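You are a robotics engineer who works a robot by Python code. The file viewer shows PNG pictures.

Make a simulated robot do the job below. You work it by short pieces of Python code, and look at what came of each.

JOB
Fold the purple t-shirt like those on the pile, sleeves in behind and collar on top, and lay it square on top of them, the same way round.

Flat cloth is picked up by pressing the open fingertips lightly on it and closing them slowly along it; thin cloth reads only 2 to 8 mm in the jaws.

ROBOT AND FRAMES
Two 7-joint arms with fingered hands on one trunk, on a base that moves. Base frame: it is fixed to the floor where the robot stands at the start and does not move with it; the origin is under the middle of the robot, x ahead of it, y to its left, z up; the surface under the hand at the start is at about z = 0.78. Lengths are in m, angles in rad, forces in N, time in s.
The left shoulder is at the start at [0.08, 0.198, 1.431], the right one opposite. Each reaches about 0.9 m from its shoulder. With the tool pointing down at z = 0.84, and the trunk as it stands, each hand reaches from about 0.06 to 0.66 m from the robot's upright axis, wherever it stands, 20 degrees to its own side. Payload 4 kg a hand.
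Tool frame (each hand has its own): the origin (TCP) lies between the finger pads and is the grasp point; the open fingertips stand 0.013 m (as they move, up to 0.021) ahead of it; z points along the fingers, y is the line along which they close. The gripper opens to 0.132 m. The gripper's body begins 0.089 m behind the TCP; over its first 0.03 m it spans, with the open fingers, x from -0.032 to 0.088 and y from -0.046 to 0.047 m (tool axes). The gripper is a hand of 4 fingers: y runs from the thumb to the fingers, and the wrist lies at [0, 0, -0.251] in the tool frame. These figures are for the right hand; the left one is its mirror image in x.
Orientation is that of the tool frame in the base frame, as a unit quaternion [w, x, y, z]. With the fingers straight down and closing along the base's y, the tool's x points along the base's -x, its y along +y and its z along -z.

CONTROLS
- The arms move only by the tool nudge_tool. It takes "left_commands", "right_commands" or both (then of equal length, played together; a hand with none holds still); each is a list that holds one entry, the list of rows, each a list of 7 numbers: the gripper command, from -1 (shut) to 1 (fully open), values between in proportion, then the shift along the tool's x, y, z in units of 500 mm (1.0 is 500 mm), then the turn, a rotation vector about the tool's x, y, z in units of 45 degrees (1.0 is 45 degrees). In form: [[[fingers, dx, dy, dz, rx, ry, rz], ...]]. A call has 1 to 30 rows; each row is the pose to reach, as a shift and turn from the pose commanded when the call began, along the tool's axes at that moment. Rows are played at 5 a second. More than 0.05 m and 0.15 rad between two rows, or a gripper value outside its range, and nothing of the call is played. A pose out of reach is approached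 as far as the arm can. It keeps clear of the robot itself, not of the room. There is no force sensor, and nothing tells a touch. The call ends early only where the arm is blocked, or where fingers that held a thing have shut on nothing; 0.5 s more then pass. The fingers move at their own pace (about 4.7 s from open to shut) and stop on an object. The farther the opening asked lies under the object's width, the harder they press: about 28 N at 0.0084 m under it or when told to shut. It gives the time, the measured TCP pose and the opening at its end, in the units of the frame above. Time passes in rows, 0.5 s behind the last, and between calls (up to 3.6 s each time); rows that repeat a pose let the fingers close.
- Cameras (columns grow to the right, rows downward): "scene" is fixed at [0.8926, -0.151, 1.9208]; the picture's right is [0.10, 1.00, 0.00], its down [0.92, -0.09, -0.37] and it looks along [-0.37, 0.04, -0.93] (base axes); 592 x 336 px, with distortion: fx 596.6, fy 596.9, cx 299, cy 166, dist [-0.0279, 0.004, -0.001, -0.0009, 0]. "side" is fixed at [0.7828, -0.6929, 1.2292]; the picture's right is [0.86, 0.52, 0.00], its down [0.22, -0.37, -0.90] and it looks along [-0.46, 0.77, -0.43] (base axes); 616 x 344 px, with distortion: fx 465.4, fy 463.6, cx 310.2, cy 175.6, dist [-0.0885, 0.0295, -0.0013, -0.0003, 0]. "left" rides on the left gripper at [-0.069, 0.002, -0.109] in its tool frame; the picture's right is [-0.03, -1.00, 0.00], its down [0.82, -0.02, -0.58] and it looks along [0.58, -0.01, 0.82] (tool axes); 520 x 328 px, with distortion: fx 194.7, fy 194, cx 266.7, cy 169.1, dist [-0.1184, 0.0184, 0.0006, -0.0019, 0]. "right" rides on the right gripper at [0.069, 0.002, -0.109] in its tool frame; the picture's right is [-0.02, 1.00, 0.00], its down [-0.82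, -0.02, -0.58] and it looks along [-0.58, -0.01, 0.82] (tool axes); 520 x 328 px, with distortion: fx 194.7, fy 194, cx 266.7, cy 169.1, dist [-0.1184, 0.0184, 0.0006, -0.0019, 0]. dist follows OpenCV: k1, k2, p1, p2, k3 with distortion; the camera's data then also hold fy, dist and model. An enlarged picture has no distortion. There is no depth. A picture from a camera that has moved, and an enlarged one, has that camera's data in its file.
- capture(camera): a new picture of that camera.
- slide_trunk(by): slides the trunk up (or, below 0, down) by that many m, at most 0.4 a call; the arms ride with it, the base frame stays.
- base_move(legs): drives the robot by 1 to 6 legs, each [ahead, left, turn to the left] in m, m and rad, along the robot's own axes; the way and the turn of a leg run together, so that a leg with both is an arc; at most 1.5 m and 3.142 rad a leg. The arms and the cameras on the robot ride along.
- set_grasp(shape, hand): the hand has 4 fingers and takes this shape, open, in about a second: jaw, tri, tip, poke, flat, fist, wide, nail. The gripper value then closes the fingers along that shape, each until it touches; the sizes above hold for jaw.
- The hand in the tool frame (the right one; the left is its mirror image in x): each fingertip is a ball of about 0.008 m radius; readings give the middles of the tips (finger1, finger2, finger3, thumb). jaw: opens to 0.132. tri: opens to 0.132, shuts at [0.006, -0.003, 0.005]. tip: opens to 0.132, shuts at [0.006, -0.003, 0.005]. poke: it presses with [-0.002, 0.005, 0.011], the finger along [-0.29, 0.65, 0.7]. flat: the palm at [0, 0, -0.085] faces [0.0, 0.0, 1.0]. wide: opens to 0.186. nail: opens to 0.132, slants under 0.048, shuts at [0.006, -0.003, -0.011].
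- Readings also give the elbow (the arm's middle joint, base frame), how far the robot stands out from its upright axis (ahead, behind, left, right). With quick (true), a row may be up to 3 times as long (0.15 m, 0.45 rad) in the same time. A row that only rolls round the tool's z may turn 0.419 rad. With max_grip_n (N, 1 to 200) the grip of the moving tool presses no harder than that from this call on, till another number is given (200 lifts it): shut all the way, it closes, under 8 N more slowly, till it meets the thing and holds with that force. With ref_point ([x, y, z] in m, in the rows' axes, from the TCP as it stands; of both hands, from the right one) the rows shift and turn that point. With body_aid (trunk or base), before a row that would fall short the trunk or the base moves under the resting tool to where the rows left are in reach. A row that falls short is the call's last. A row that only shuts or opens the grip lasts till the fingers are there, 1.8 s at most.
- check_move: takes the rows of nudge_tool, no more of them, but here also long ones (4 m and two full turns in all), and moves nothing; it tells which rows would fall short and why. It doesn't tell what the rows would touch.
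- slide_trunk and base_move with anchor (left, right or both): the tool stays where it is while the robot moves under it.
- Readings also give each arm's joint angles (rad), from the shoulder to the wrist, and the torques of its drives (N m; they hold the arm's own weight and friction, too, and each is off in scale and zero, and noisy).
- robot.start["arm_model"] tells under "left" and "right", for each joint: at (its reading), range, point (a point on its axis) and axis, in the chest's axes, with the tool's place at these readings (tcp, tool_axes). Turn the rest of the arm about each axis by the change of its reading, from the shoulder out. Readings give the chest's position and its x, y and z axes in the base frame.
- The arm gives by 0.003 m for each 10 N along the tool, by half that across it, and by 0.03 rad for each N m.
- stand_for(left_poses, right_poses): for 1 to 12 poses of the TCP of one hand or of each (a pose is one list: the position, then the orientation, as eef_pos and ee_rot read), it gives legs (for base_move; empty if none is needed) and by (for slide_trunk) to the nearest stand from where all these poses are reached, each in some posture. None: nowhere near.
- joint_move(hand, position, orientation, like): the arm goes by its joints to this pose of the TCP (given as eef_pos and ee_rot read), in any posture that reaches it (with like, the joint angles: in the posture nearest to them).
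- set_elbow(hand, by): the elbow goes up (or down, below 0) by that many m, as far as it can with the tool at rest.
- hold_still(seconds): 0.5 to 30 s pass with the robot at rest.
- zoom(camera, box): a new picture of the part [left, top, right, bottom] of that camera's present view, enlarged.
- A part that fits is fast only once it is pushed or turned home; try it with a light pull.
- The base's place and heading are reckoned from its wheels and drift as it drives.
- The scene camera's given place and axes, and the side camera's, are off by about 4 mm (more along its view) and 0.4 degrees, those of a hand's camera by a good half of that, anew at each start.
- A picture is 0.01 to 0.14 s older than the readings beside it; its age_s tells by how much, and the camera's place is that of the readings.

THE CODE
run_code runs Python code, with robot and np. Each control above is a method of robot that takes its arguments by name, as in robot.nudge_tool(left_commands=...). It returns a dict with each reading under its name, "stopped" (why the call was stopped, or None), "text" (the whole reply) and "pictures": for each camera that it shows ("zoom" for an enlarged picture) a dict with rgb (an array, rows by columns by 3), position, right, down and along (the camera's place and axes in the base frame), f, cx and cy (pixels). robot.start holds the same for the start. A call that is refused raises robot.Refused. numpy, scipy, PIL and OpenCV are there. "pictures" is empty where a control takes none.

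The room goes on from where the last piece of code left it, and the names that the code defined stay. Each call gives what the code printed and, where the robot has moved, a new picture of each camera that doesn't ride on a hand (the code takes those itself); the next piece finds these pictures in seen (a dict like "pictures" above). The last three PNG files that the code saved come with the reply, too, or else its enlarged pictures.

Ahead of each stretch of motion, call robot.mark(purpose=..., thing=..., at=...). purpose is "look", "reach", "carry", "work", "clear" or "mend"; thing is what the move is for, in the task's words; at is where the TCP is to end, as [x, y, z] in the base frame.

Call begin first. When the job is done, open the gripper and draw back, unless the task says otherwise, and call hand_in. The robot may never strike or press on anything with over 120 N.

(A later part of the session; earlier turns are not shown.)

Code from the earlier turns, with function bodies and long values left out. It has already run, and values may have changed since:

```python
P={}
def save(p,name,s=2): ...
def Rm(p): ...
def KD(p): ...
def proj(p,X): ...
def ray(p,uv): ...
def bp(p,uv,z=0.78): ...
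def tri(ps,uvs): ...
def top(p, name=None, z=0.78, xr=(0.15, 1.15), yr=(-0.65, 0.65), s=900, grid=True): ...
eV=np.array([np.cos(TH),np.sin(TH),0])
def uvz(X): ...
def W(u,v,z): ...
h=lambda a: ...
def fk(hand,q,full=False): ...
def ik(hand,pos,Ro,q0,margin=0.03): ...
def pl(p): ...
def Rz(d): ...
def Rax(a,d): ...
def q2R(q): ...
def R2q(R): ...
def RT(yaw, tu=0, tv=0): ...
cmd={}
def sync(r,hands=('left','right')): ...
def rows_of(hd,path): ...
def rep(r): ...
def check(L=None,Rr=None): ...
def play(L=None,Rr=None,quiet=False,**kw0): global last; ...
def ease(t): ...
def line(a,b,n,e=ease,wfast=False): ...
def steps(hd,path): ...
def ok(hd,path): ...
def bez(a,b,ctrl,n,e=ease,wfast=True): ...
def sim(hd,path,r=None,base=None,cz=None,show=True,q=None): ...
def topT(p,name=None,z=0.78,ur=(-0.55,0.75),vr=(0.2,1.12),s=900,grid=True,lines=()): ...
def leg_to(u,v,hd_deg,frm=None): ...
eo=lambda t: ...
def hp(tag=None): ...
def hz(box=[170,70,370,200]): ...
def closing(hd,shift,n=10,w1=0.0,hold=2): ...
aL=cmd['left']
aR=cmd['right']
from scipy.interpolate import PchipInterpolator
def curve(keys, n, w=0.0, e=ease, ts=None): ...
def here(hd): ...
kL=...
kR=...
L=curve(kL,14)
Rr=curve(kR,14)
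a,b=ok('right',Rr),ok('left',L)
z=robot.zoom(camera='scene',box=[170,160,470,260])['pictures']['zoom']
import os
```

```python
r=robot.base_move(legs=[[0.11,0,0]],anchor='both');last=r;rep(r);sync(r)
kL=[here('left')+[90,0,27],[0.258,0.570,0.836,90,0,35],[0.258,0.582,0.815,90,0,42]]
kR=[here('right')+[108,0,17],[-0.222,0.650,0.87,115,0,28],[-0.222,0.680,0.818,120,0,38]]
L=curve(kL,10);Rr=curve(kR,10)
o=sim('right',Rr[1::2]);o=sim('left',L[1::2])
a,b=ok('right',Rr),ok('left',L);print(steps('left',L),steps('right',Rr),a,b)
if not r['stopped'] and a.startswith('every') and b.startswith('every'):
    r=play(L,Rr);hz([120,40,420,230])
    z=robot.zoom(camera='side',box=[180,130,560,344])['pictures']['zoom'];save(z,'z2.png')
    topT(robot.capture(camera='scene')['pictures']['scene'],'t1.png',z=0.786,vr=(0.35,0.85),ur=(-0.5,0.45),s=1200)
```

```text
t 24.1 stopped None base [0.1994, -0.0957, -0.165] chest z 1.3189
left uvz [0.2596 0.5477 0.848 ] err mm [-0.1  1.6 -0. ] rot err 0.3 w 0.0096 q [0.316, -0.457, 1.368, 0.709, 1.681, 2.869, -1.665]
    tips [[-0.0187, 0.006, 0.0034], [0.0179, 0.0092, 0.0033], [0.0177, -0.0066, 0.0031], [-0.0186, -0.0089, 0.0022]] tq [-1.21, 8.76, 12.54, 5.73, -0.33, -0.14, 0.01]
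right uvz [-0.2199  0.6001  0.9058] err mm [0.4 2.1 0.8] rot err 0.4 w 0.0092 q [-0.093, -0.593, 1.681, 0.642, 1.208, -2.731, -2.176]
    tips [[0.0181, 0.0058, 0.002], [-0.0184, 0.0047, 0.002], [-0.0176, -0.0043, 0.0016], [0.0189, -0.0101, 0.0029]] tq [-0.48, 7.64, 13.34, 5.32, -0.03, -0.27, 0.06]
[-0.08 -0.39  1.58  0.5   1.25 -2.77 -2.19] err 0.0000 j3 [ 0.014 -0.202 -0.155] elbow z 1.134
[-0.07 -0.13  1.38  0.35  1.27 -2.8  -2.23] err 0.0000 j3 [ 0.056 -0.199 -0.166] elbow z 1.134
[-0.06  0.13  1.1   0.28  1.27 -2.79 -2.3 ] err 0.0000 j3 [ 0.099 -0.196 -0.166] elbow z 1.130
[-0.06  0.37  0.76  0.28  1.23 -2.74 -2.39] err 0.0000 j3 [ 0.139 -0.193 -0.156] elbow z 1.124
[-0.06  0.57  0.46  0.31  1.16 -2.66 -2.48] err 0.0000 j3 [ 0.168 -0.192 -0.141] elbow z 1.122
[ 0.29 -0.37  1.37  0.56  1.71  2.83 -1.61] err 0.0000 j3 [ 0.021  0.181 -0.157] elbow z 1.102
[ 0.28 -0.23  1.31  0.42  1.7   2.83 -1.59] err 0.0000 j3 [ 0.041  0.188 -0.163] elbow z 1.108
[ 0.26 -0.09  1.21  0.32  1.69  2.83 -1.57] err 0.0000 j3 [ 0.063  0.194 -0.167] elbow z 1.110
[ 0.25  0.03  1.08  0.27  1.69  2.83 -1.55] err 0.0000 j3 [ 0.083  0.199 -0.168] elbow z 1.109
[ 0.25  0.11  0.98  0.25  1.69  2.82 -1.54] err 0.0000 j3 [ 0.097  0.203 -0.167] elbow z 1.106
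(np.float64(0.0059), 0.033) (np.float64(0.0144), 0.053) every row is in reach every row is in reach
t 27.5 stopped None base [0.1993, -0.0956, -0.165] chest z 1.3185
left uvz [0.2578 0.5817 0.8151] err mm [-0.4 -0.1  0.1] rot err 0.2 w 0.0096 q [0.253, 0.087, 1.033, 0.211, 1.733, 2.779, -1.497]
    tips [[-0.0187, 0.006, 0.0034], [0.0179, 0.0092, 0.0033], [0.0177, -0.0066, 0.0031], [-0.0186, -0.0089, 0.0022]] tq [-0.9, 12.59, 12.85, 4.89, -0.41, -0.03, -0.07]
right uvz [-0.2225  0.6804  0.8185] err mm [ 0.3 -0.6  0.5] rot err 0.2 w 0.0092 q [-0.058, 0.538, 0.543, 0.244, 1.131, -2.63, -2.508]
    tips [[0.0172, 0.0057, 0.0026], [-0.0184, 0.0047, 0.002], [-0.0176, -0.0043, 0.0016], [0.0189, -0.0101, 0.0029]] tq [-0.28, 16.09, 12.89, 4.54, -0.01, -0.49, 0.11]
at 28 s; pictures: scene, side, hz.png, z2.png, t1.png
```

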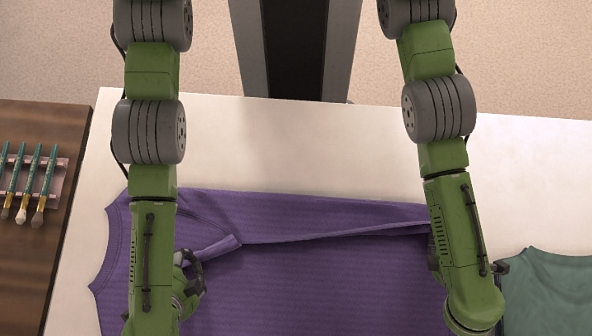

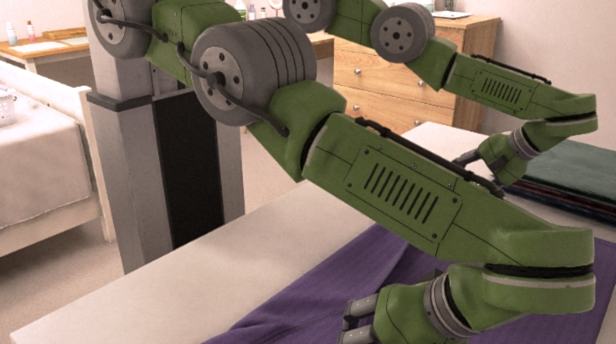

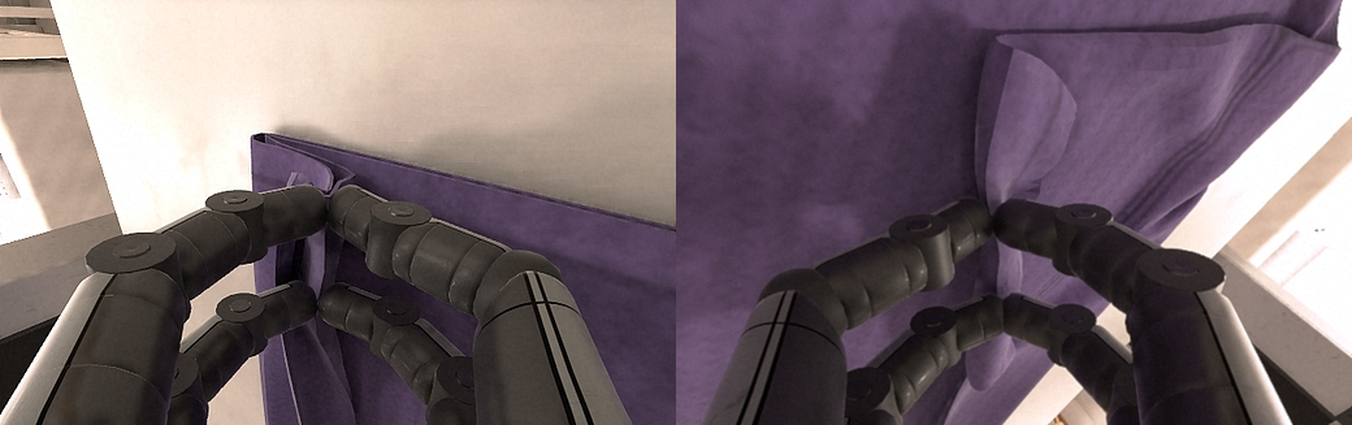

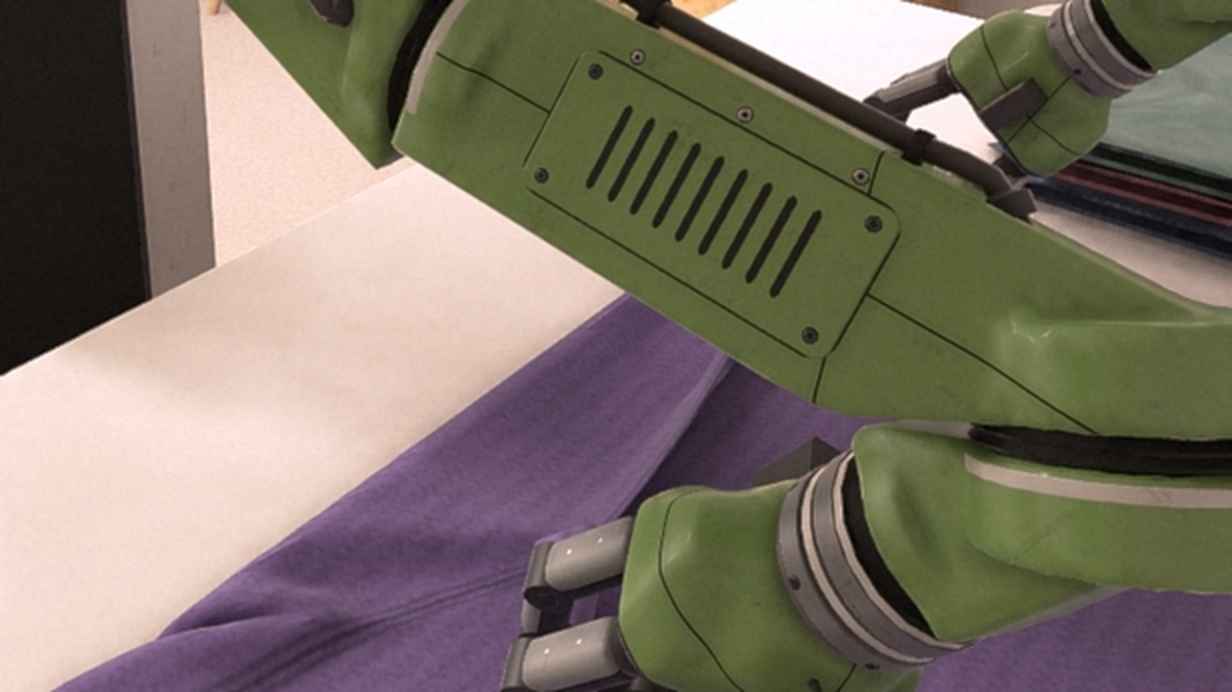

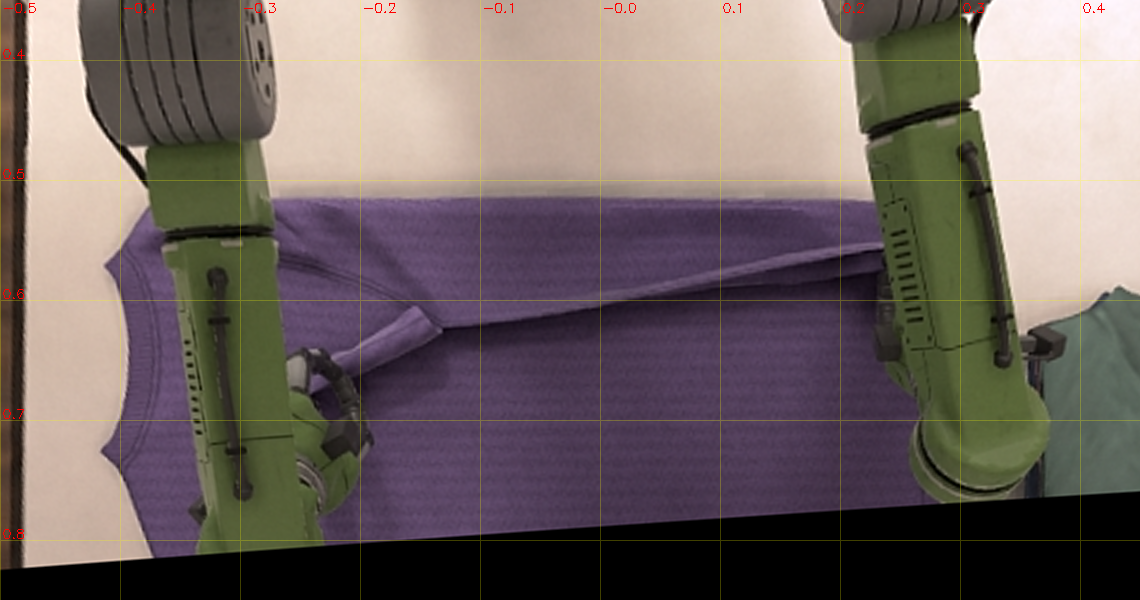

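```python
robot.mark(purpose='clear',thing='near side of the purple t-shirt',at=W(-0.21,0.75,0.83).round(3).tolist())
kL=[here('left')+[90,0,42,0.0],[0.258,0.600,0.814,90,0,22,0.032]]
kR=[here('right')+[120,0,38,0.0],[-0.213,0.697,0.816,120,0,20,0.032]]
L=curve(kL,6);Rr=curve(kR,6)
r=play(L,Rr);hz([120,40,420,230])
def tv(name='t1.png',**k):
    kw=dict(z=0.786,vr=(0.35,0.85),ur=(-0.5,0.45),s=1200);kw.update(k)
    return topT(robot.capture(camera='scene')['pictures']['scene'],name,**kw)
tv();
```

```text
t 29.5 stopped None base [0.1993, -0.0956, -0.165] chest z 1.3196
left uvz [0.2572 0.6    0.8147] err mm [-0.1 -0.8  0.7] rot err 0.2 w 0.032 q [0.283, -0.264, 1.192, 0.641, 2.03, 2.517, -1.307]
    tips [[-0.0186, 0.024, 0.0046], [0.0174, 0.0237, 0.0055], [0.0182, -0.0238, 0.0056], [-0.0184, -0.0247, 0.0046]] tq [-0.61, 9.95, 13.22, 5.7, -0.34, 0.08, -0.12]
right uvz [-0.2135  0.6967  0.8166] err mm [-0.4 -0.4  0.6] rot err 0.3 w 0.0304 q [-0.084, 0.154, 0.77, 0.679, 1.047, -2.541, -2.553]
    tips [[0.018, 0.024, 0.0053], [-0.0174, 0.0235, 0.0055], [-0.0182, -0.0241, 0.0054], [0.0191, -0.0238, 0.006]] tq [-0.75, 13.22, 13.46, 5.73, 0.03, -0.3, 0.11]
at 29 s; pictures: scene, side, hz.png, t1.png
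```

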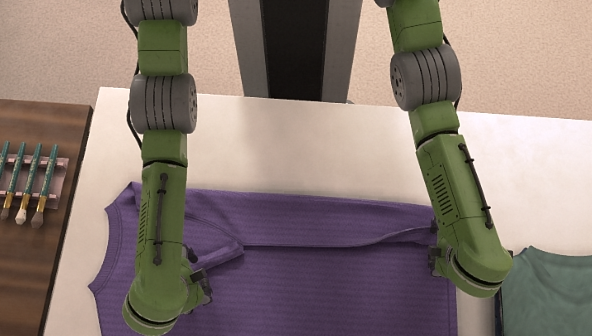

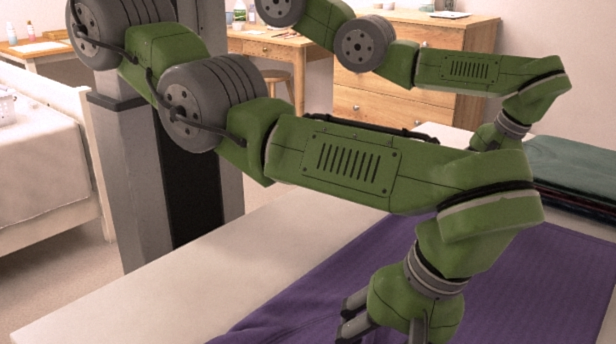

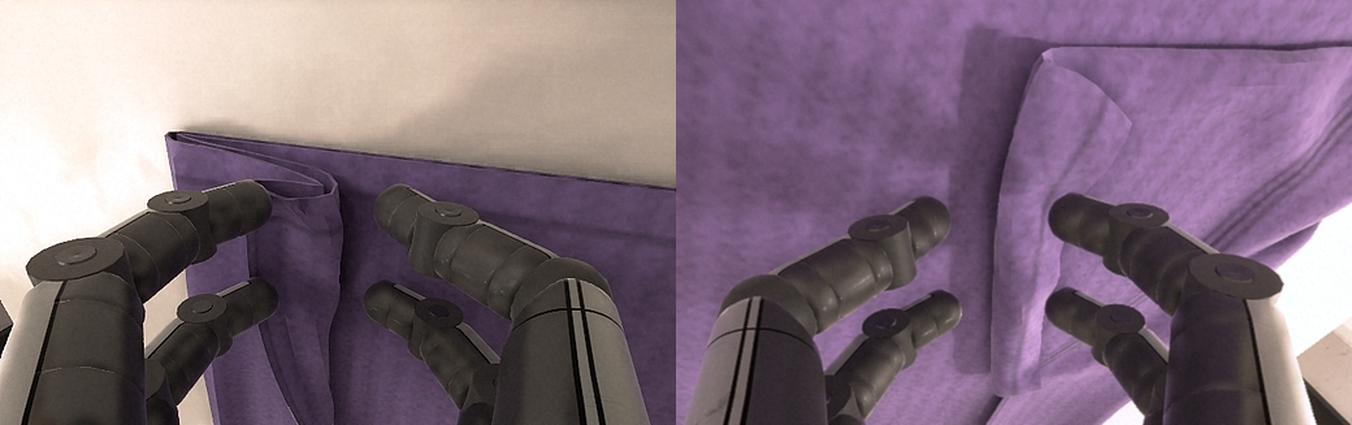

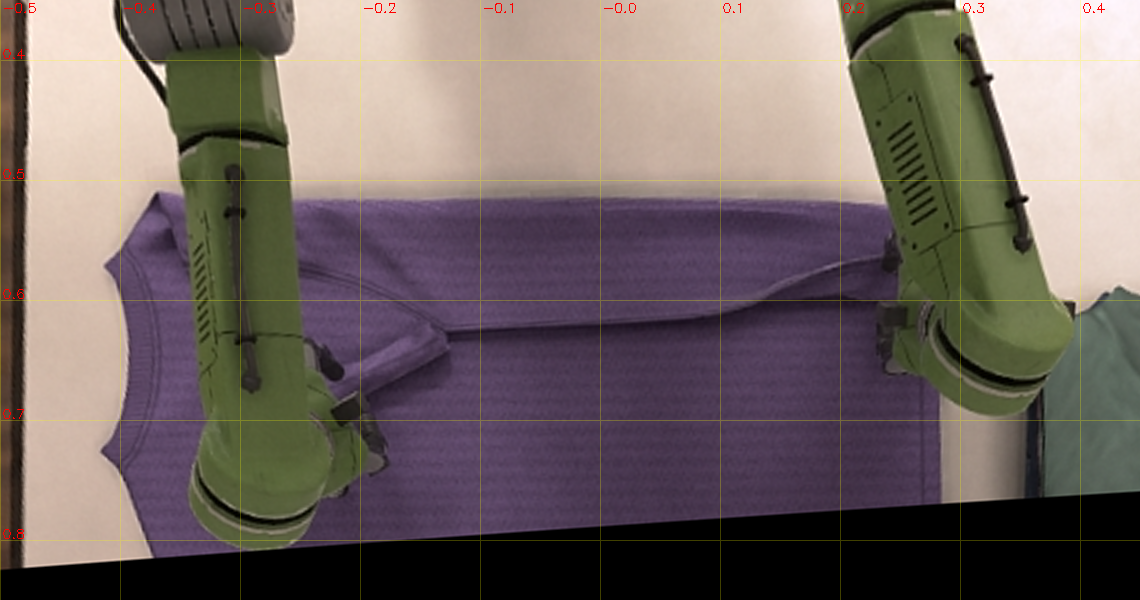

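```python
zl=robot.zoom(camera='left',box=[185,85,315,175])['pictures']['zoom'];save(zl,'z.png')
zr=robot.zoom(camera='right',box=[220,50,370,230])['pictures']['zoom'];save(zr,'z2.png')
zs=robot.zoom(camera='scene',box=[330,190,470,270])['pictures']['zoom'];save(zs,'z3.png')
print(uvz(zl['position']),uvz(zr['position']))
def tips(hd,r=None):
    r=r or last
    return uvz(np.array(r[hd+'_fingertips'])@q2R(r[hd+'_ee_rot']).T+r[hd+'_eef_pos'])
print(tips('left'),tips('right'))
```

```text
[[0.3264 0.64   0.9167]] [[-0.2733  0.7647  0.9088]]
[[0.2758 0.5761 0.8194]
 [0.2398 0.576  0.8186]
 [0.2389 0.6199 0.8006]
 [0.2755 0.6212 0.8011]] [[-0.2411  0.6838  0.8158]
 [-0.2102  0.6675  0.8215]
 [-0.1857  0.7058  0.8074]
 [-0.2182  0.7229  0.8006]]
at 29 s; pictures: z.png, z2.png, z3.png
```

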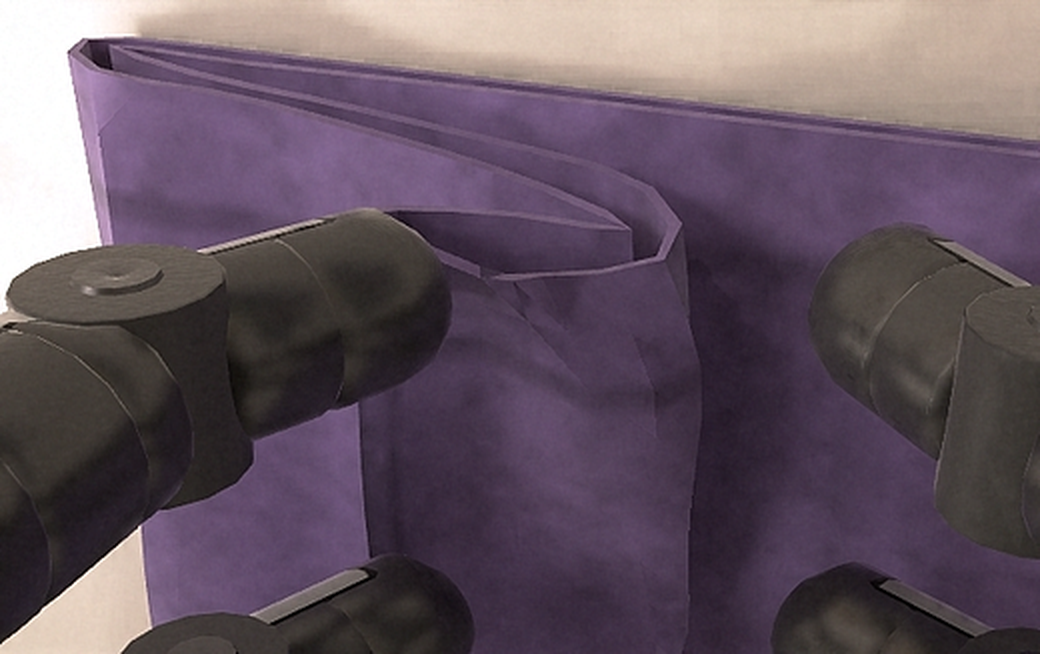

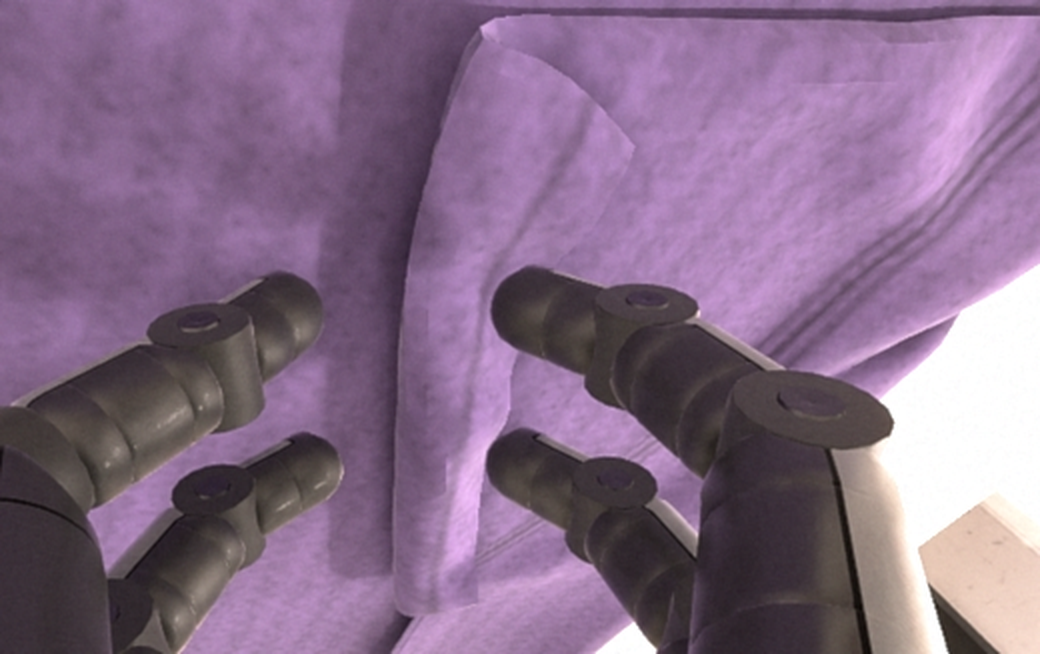

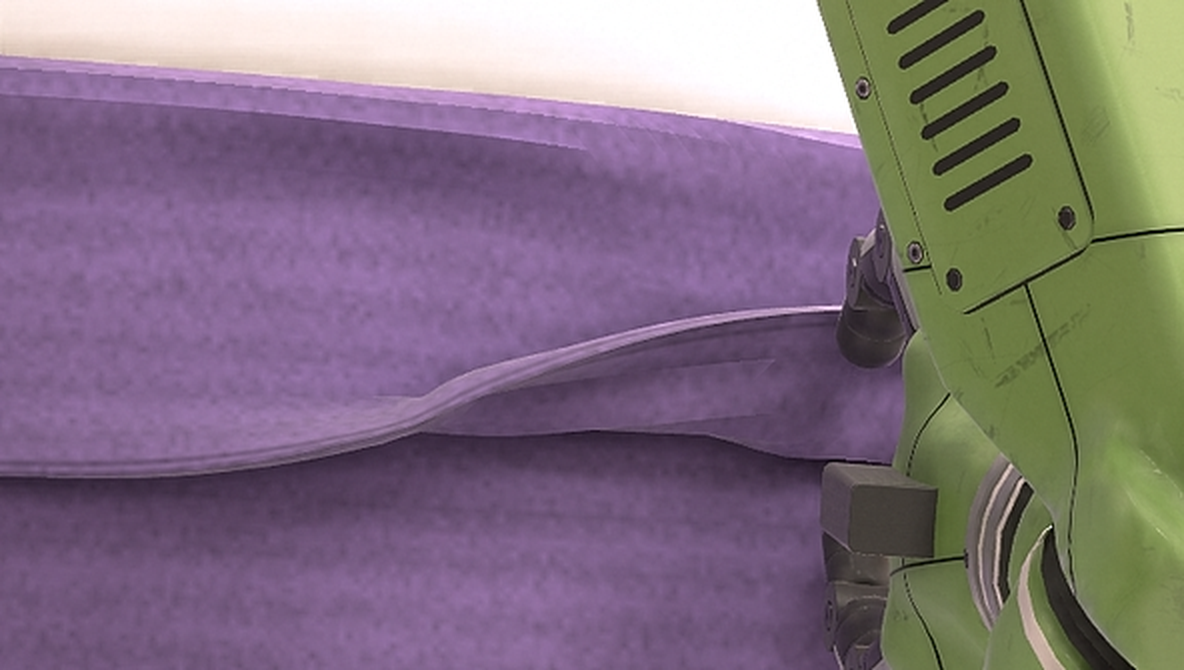

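```python
print('R edge',uvz(bp(zr,[h([635,148]),h([510,400]),h([478,590])],0.797)),'ridge',uvz(bp(zr,[h([482,30]),h([398,400]),h([397,600])],0.795)))
print('L edge',uvz(bp(zl,[h([362,480])],0.803)),'ridge',uvz(bp(zl,[h([695,480])],0.795)))
m=np.array([0.5,0.866])
c0=np.array([-0.2257,0.6757])
def kr(s,z,t): return list(c0+m*(s+0.023))+[z,120,t*m[0],t*m[1]]
kL=[here('left')+[90,0,22],[0.255,0.580,0.819,90,0,6],[0.252,0.573,0.8075,90,0,-8],[0.252,0.603,0.807,90,0,-8],[0.252,0.640,0.808,90,0,-8],[0.252,0.678,0.814,90,0,-8],[0.252,0.72,0.86,90,0,-4]]
kR=[here('right')+[120,0,20],kr(-0.022,0.82,6),kr(-0.030,0.8075,-8),kr(0.0,0.807,-8),kr(0.037,0.808,-8),kr(0.075,0.814,-8),[-0.165,0.80,0.86,121,0,-4]]
lin=lambda t:t
L=curve(kL,18,w=0.032,e=lin);Rr=curve(kR,18,w=0.032,e=lin)
a,b=ok('right',Rr),ok('left',L);print(steps('left',L),steps('right',Rr),a,b)
o=sim('left',L[2::3])
```

```text
R edge [[-0.2706  0.6689  0.797 ]
 [-0.2081  0.6553  0.797 ]
 [-0.1306  0.6126  0.797 ]] ridge [[-0.2729  0.7087  0.795 ]
 [-0.1988  0.6837  0.795 ]
 [-0.1202  0.6401  0.795 ]]
L edge [[0.2485 0.5611 0.803 ]] ridge [[0.2534 0.5986 0.795 ]]
(np.float64(0.0254), 0.102) (np.float64(0.0253), 0.103) every row is in reach every row is in reach
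[ 0.35 -0.6   1.18  1.14  2.27  2.29 -1.19] err 0.0000 j3 [-0.012  0.165 -0.138] elbow z 1.060
[ 0.43 -0.78  1.05  1.45  2.57  1.94 -1.06] err 0.0000 j3 [-0.029  0.149 -0.12 ] elbow z 1.048
[ 0.38 -0.67  1.04  1.36  2.56  1.95 -1.02] err 0.0000 j3 [-0.019  0.159 -0.132] elbow z 1.044
[ 0.34 -0.53  1.02  1.25  2.55  1.96 -0.98] err 0.0000 j3 [-0.002  0.169 -0.144] elbow z 1.043
[ 0.31 -0.39  0.99  1.15  2.54  1.97 -0.95] err 0.0000 j3 [ 0.017  0.179 -0.155] elbow z 1.046
[ 0.26 -0.19  1.06  0.95  2.4   2.17 -1.02] err 0.0000 j3 [ 0.047  0.19  -0.165] elbow z 1.073
at 29 s; pictures: scene, side
```

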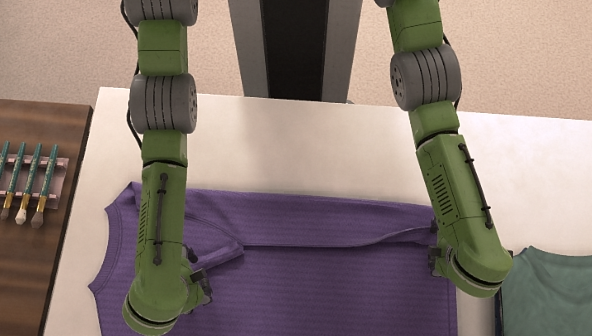

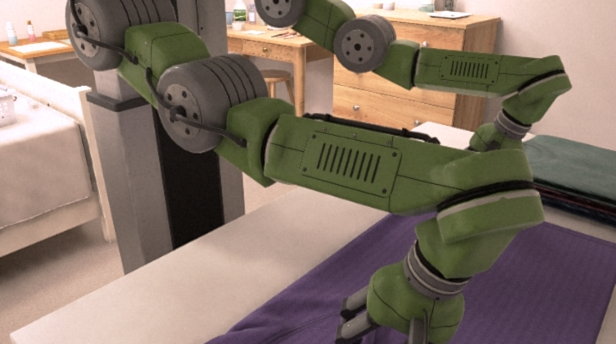

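```python
robot.mark(purpose='work',thing='stroke the turned-back edges of the purple t-shirt flat',at=W(-0.165,0.80,0.86).round(3).tolist())
kL=[here('left')+[90,0,22],[0.255,0.583,0.817,90,0,11],[0.252,0.574,0.8035,90,0,3],[0.252,0.604,0.803,90,0,2],[0.252,0.640,0.804,90,0,0],[0.252,0.678,0.811,90,0,0],[0.252,0.72,0.86,90,0,0]]
kR=[here('right')+[120,0,20],kr(-0.020,0.818,9),kr(-0.027,0.8045,0),kr(0.002,0.804,0),kr(0.038,0.805,0),kr(0.075,0.811,0),[-0.165,0.80,0.86,121,0,0]]
L=curve(kL,18,w=0.032,e=lin);Rr=curve(kR,18,w=0.032,e=lin)
r=play(L,Rr)
if r['stopped']: sync(r)
hp('4');tv();
```

```text
t 33.5 stopped None base [0.1993, -0.0956, -0.165] chest z 1.3196
left uvz [0.2518 0.7193 0.86  ] err mm [-0.7 -0.1  0. ] rot err 0.3 w 0.032 q [0.253, -0.131, 1.052, 0.873, 2.327, 2.255, -1.073]
    tips [[-0.0186, 0.024, 0.0046], [0.0174, 0.0237, 0.0055], [0.0182, -0.0238, 0.0056], [-0.0184, -0.0247, 0.0046]] tq [-0.48, 11.15, 13.68, 6.35, -0.06, -0.06, -0.1]
right uvz [-0.1654  0.7998  0.8608] err mm [-0.3 -0.4  0.8] rot err 0.3 w 0.0307 q [-0.175, 0.281, 0.665, 0.822, 0.78, -2.21, -2.717]
    tips [[0.018, 0.024, 0.0053], [-0.0174, 0.0235, 0.0055], [-0.0182, -0.0241, 0.0054], [0.0193, -0.0241, 0.0057]] tq [-0.93, 15.03, 13.18, 5.7, -0.11, -0.03, 0.05]
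at 33 s; pictures: scene, side, left.png, right.png, t1.png
```

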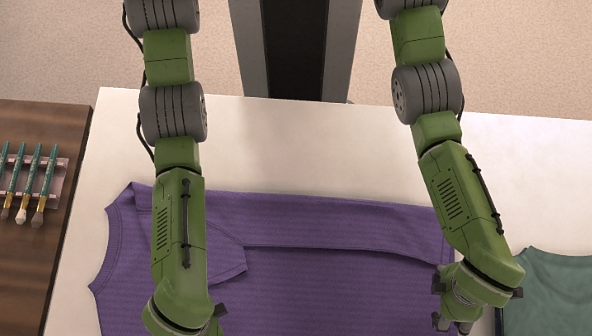

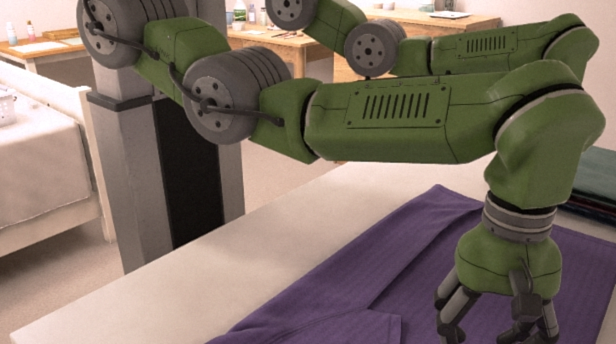

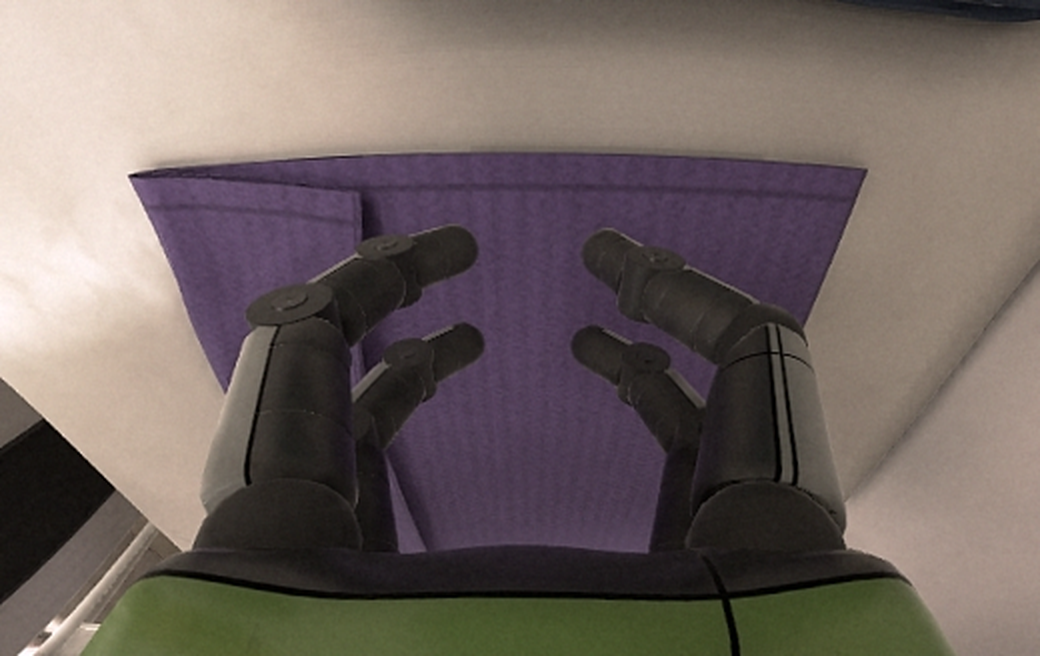

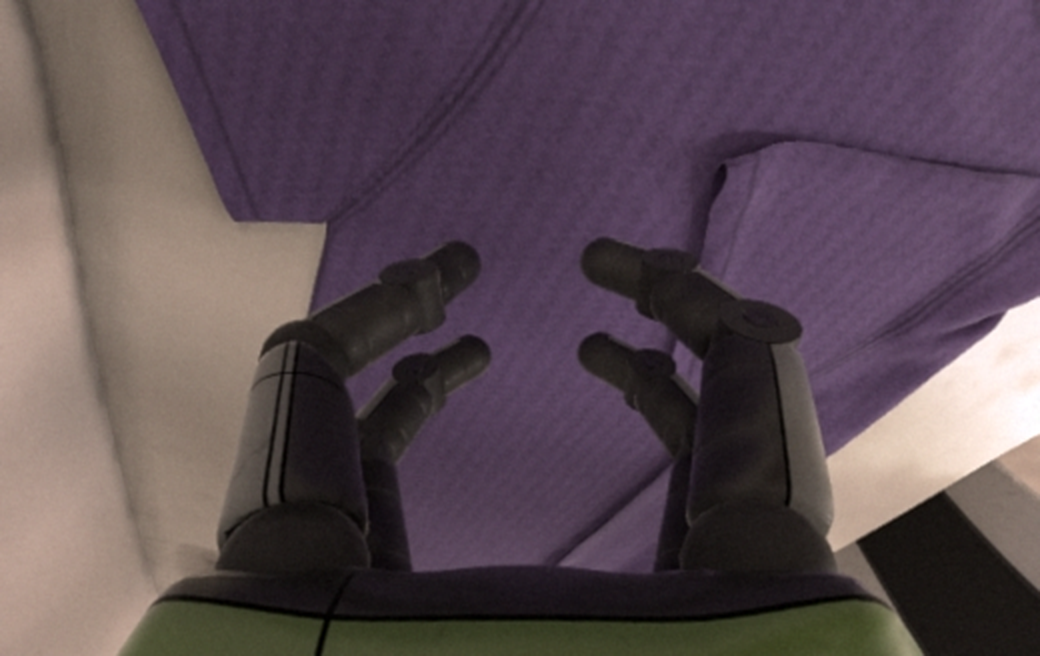

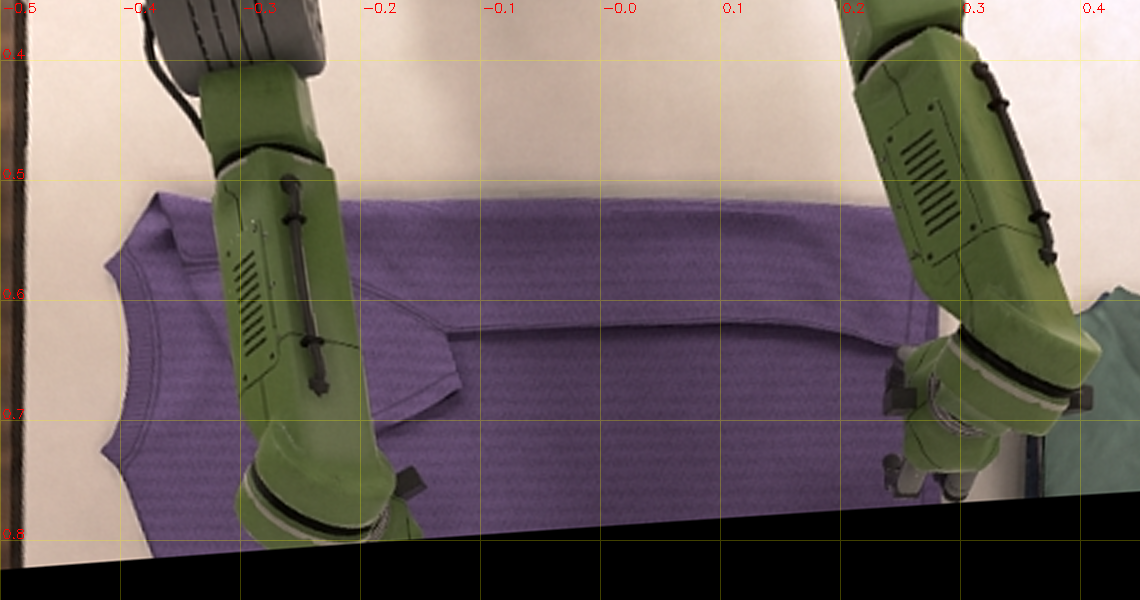

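```python
print('wall R',uvz(bp(P['right4'],[h([40,40]),h([60,200]),h([105,420]),h([148,580])],0.78)))
print('wall L',uvz(bp(P['left4'],[h([850,497]),h([1038,260]),h([930,390])],0.78)))
print('cuff',uvz(bp(P['right4'],[h([135,0]),h([233,220]),h([327,222]),h([310,315]),h([790,141]),h([722,163])],0.783)))
print('hem',uvz(bp(P['left4'],[h([867,169]),h([805,325]),h([129,175]),h([360,192]),h([520,152])],0.783)))
topT(P['right4'],'t2.png',z=0.783,vr=(0.45,1.15),ur=(-0.5,0.45),s=1000);topT(P['left4'],'t3.png',z=0.783,vr=(0.45,1.15),ur=(-0.3,0.65),s=1000);
```

```text
wall R [[-0.143   1.0343  0.78  ]
 [-0.0626  1.0399  0.78  ]
 [ 0.1404  1.0387  0.78  ]
 [ 0.5399  1.0426  0.78  ]]
wall L [[0.0071 1.0334 0.78  ]
 [0.2559 1.0333 0.78  ]
 [0.1475 1.0258 0.78  ]]
cuff [[-0.1789  0.9935  0.783 ]
 [-0.0994  0.9407  0.783 ]
 [-0.1216  0.894   0.783 ]
 [-0.0604  0.8903  0.783 ]
 [-0.2667  0.7189  0.783 ]
 [-0.2407  0.7403  0.783 ]]
hem [[0.296  0.8825 0.783 ]
 [0.2039 0.8854 0.783 ]
 [0.2864 0.5119 0.783 ]
 [0.2731 0.6356 0.783 ]
 [0.2915 0.7123 0.783 ]]
at 33 s; pictures: t2.png, t3.png
```

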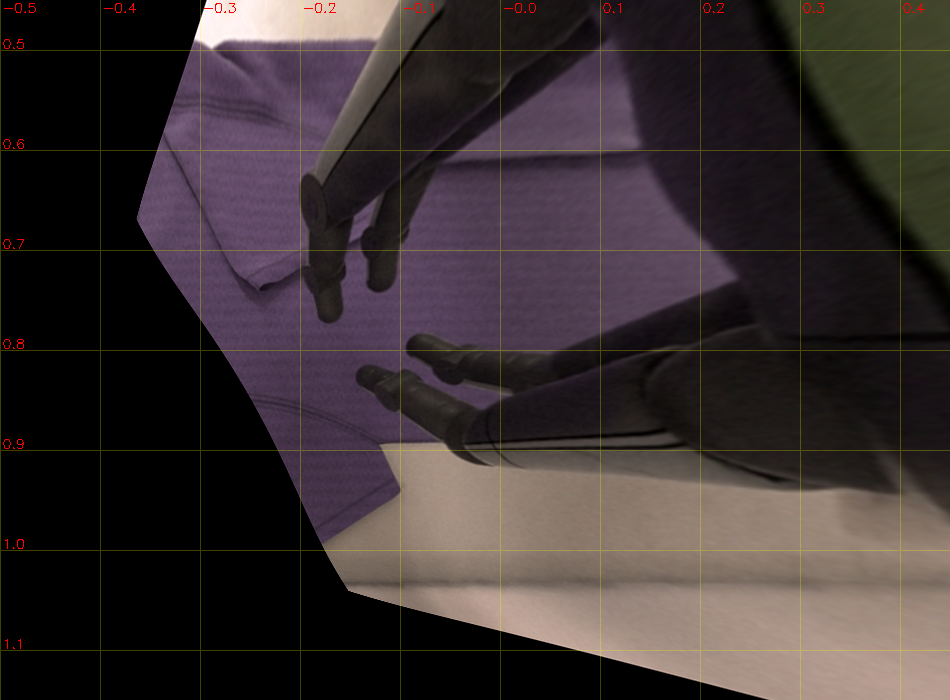

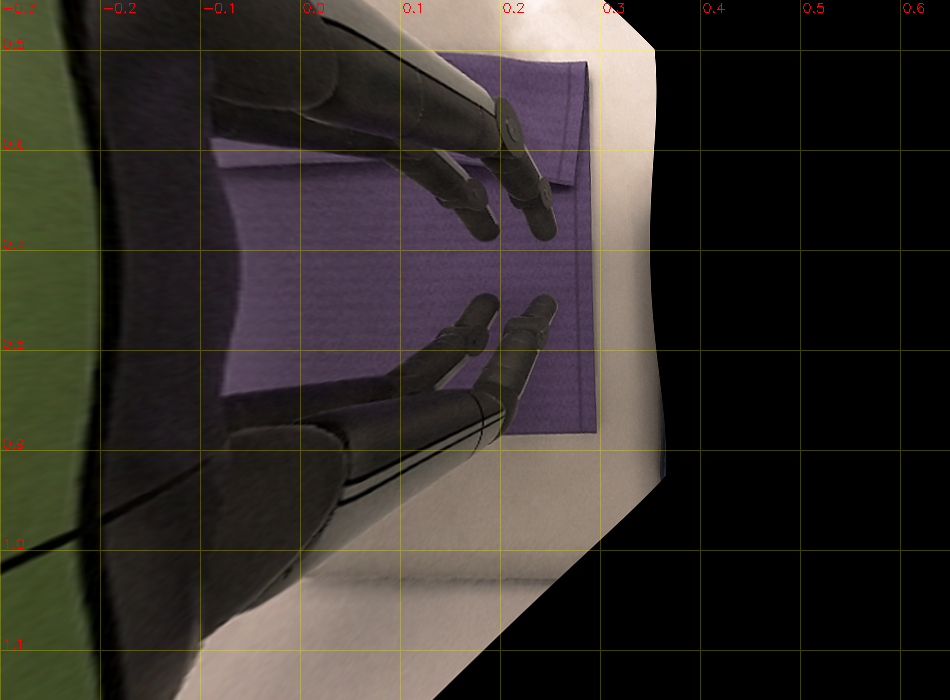

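```python
gR=(W(-0.21,0.994,0.802),RT(0,0,-28),0.036);gL=(W(0.267,0.859,0.794),RT(90),0.03)
for nm,hd,g in [('R','right',gR),('L','left',gL)]:
    print(robot.check_move(**{hd+'_commands':[rows_of(hd,line(cmd[hd],g,20))]})['text'])
    for cz in [1.32,1.27,1.24,1.22]:
        o=sim(hd,line(cmd[hd],g,6),cz=cz,show=False);print(cz,o[-1][0].round(2),round(o[-1][1],4))
print('leg', [uvz(bp(P['left1'],[h([457,503])],z)) for z in (0,)])
```

```text
right hand would fall short: row 20 (row 20: the arm is stretched; short by 0.005 m and 0.052 rad; the last pose is in reach with the trunk moved by -0.15 m; with body_aid the robot looks for a place from which the rows are in reach)
right fingertips at the last pose, as now bent (base frame): [[0.935, -0.348, 0.789], [0.967, -0.353, 0.806], [0.959, -0.399, 0.806], [0.927, -0.394, 0.788]]
1.32 [-0.07  1.1  -0.21  0.33  0.17 -0.84 -1.24] 0.0044
1.27 [-0.07  0.8   0.21  0.45  0.27 -1.14 -1.17] 0.0
1.24 [-0.07  0.73  0.34  0.49  0.31 -1.26 -1.13] 0.0
1.22 [-0.07  0.7   0.41  0.5   0.33 -1.32 -1.11] 0.0
every row is in reach
left fingertips at the last pose, as now bent (base frame): [[0.87, 0.142, 0.789], [0.864, 0.106, 0.789], [0.912, 0.098, 0.789], [0.918, 0.134, 0.789]]
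1.32 [ 0.22  0.89  0.1   0.35  2.67  1.6  -0.7 ] 0.0
1.27 [ 0.22  0.72  0.37  0.44  2.56  1.84 -0.8 ] 0.0
1.24 [ 0.22  0.67  0.48  0.45  2.5   1.95 -0.86] 0.0
1.22 [ 0.22  0.66  0.54  0.45  2.47  2.02 -0.9 ] 0.0
leg [array([[-1.199 ,  0.2425,  0.    ]])]
at 33 s; pictures: scene, side
```

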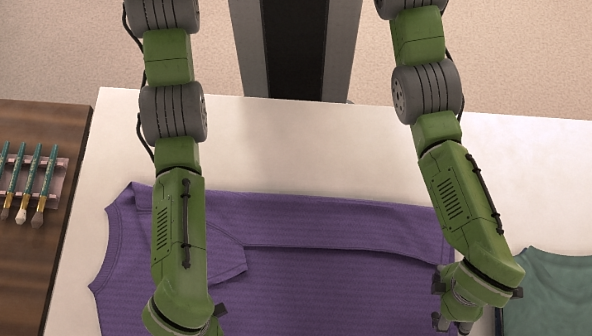

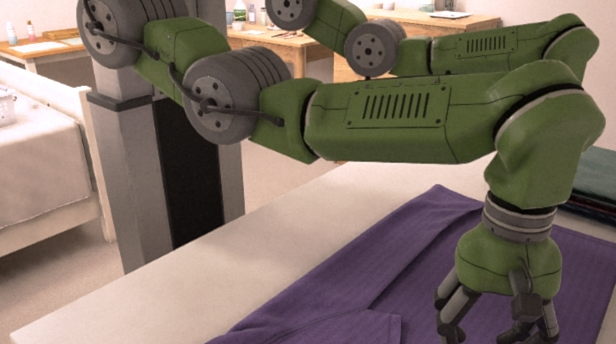

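```python
robot.mark(purpose='reach',thing='far sleeve and far hem corner of the purple t-shirt',at=gR[0].round(3).tolist())
pR=(gR[0]+[0,0,0.062]-0.015*eV,gR[1],0.036);pL=(gL[0]+[0,0,0.062],gL[1],0.032)
Rr=line(cmd['right'],pR,18,wfast=True);L=line(cmd['left'],pL,12)+[pL]*6
print(steps('left',L),steps('right',Rr))
# farthest v of the right wrist and of the open fingers on the way
print(max((p+R@np.array([sx*0.03,sy*0.07,-0.04]))@eV for p,R,w in Rr for sx in(-1,1) for sy in(-1,1)))
r=play(L,Rr)
if r['stopped']: sync(r)
hp('5')
topT(P['right5'],'t2.png',z=0.783,vr=(0.75,1.15),ur=(-0.45,0.05),s=1800);
```

```text
(np.float64(0.0145), 0.0) (np.float64(0.0128), 0.149)
0.9867095652743323
t 37.7 stopped None base [0.1993, -0.0956, -0.165] chest z 1.3196
left uvz [0.2673 0.859  0.8562] err mm [0.  0.3 0.2] rot err 0.2 w 0.032 q [0.218, 0.679, 0.435, 0.454, 2.529, 1.902, -0.838]
    tips [[-0.0186, 0.024, 0.0046], [0.0174, 0.0237, 0.0055], [0.0182, -0.0238, 0.0056], [-0.0184, -0.0247, 0.0046]] tq [-0.94, 19.19, 13.87, 6.21, -0.16, -0.04, -0.11]
right uvz [-0.2104  0.9791  0.8642] err mm [ 0.  -0.4  0.2] rot err 0.3 w 0.0356 q [-0.077, 0.621, 0.396, 0.552, 0.305, -1.274, -1.117]
    tips [[0.0181, 0.0254, 0.0054], [-0.0175, 0.0259, 0.0053], [-0.0169, -0.0258, 0.0052], [0.0184, -0.0259, 0.0058]] tq [-0.83, 18.54, 13.86, 6.1, -0.18, 0.3, 0.02]
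at 38 s; pictures: scene, side, left.png, right.png, t2.png
```

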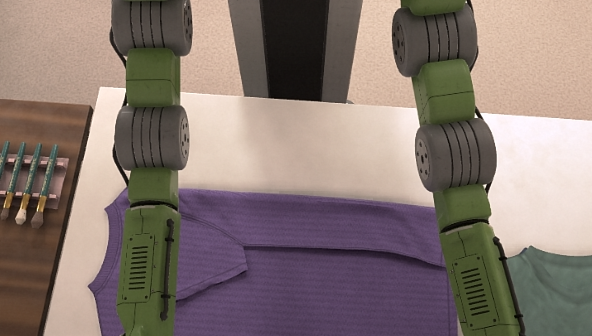

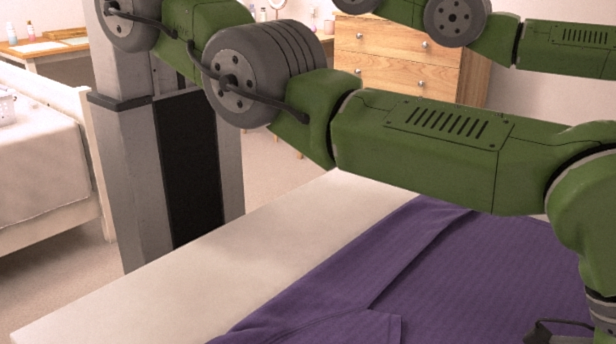

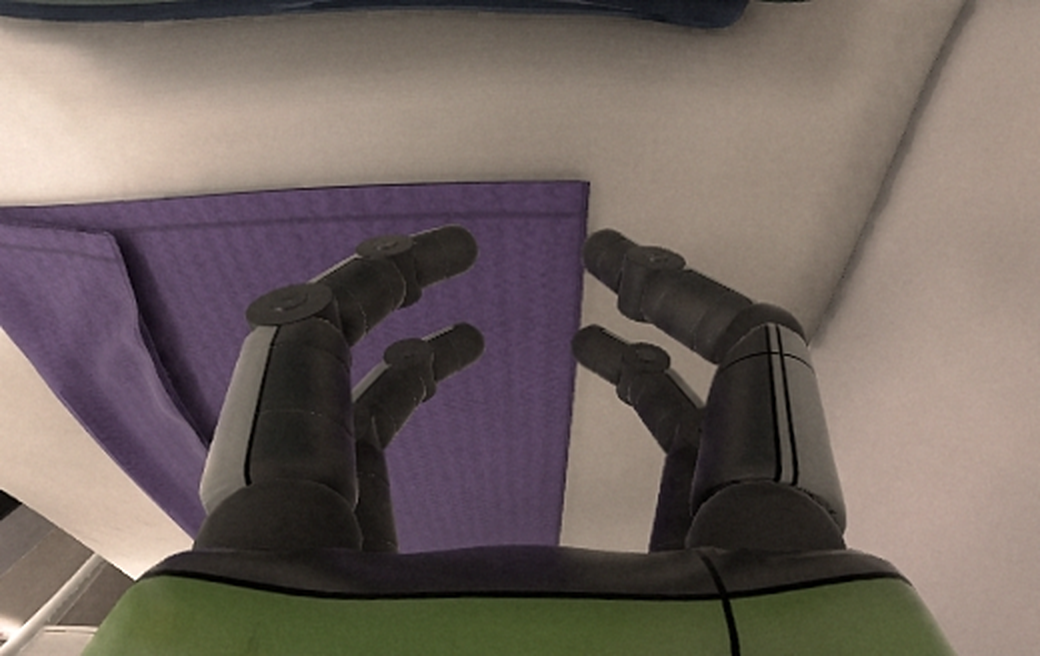

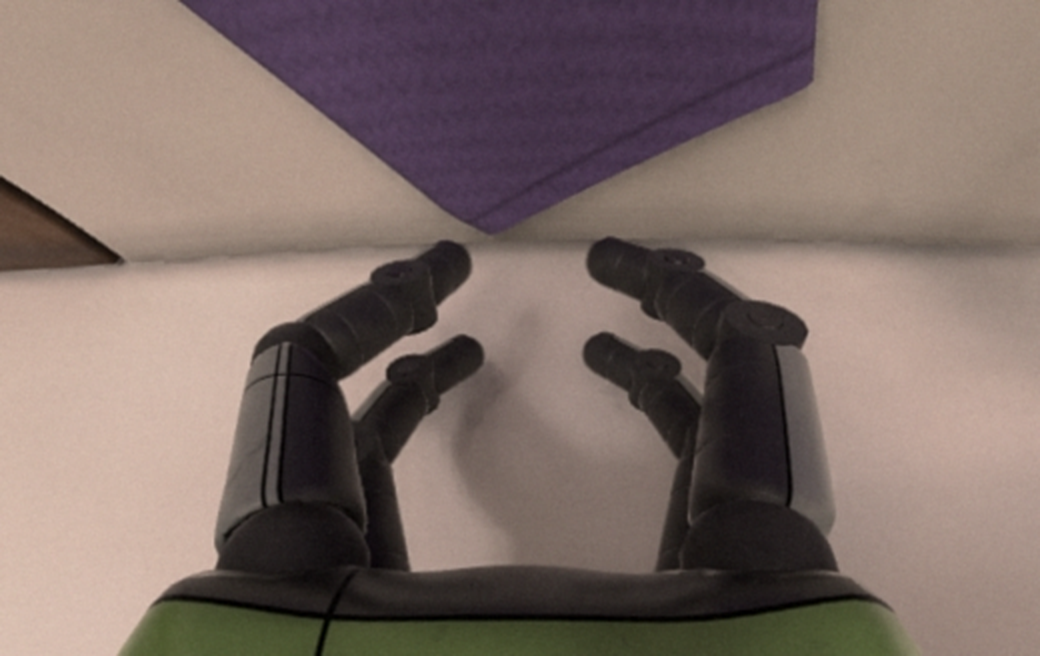

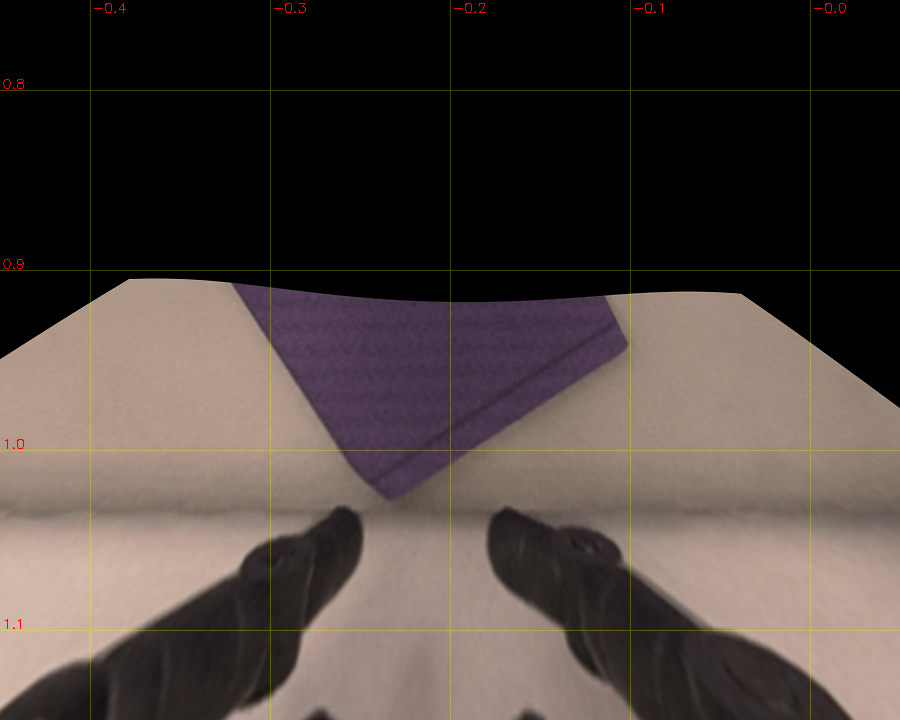

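```python
hc=uvz(bp(P['left5'],[h([589,181]),h([562,520])],0.782));print(hc)
print('pile far right corner',uvz(bp(P['left5'],[h([735,27]),h([400,17]),h([30,24])],0.783)))
r=robot.slide_trunk(by=-0.042);last=r;sync(r);rep(r)
gR=(W(-0.218,0.997,0.8020),RT(0,0,-28),0.036);gL=(W(hc[0,0]-0.028,hc[0,1]-0.003-0.024,0.794),RT(90),0.032)
Rr=line(cmd['right'],gR,5,e=eo);L=line(cmd['left'],gL,5,e=eo)
r=play(L,Rr);hz()
```

```text
[[0.2958 0.8839 0.782 ]
 [0.0076 0.891  0.782 ]]
pile far right corner [[0.3611 0.9371 0.783 ]
 [0.3589 0.8056 0.783 ]
 [0.3626 0.6493 0.783 ]]
t 38.8 stopped None base [0.1993, -0.0956, -0.165] chest z 1.2772
left uvz [0.2666 0.8584 0.8143] err mm [0. 0. 0.] rot err 0.0 w 0.032 q [0.216, 0.674, 0.457, 0.428, 2.534, 1.892, -0.831]
    tips [[-0.0186, 0.024, 0.0046], [0.0174, 0.0237, 0.0055], [0.0182, -0.0238, 0.0056], [-0.0184, -0.0247, 0.0046]] tq [-0.6, 19.5, 13.75, 5.96, -0.04, -0.17, -0.05]
right uvz [-0.2112  0.9779  0.8228] err mm [0. 0. 0.] rot err 0.0 w 0.0356 q [-0.077, 0.62, 0.377, 0.585, 0.311, -1.288, -1.115]
    tips [[0.0181, 0.0254, 0.0054], [-0.0175, 0.0259, 0.0053], [-0.0169, -0.0258, 0.0052], [0.0184, -0.0259, 0.0058]] tq [-0.48, 18.79, 13.86, 6.07, -0.17, 0.33, 0.03]
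t 40.2 stopped None base [0.1993, -0.0956, -0.165] chest z 1.2774
left uvz [0.2684 0.8576 0.7958] err mm [0.7 0.5 1.8] rot err 0.2 w 0.0323 q [0.22, 0.709, 0.382, 0.417, 2.569, 1.82, -0.799]
    tips [[-0.0186, 0.024, 0.0046], [0.0179, 0.0221, 0.0051], [0.0182, -0.0238, 0.0056], [-0.0184, -0.0247, 0.0046]] tq [-0.27, 17.58, 12.07, 4.8, -0.21, -0.25, -0.06]
right uvz [-0.2176  0.9982  0.8036] err mm [1.2 0.2 1.6] rot err 0.3 w 0.0356 q [-0.063, 0.84, 0.164, 0.428, 0.251, -1.098, -1.185]
    tips [[0.0181, 0.0254, 0.0054], [-0.0175, 0.0259, 0.0053], [-0.0169, -0.0258, 0.0052], [0.0185, -0.0261, 0.0056]] tq [-0.04, 18.24, 12.11, 4.92, -0.17, 0.29, 0.02]
at 40 s; pictures: scene, side, hz.png
```

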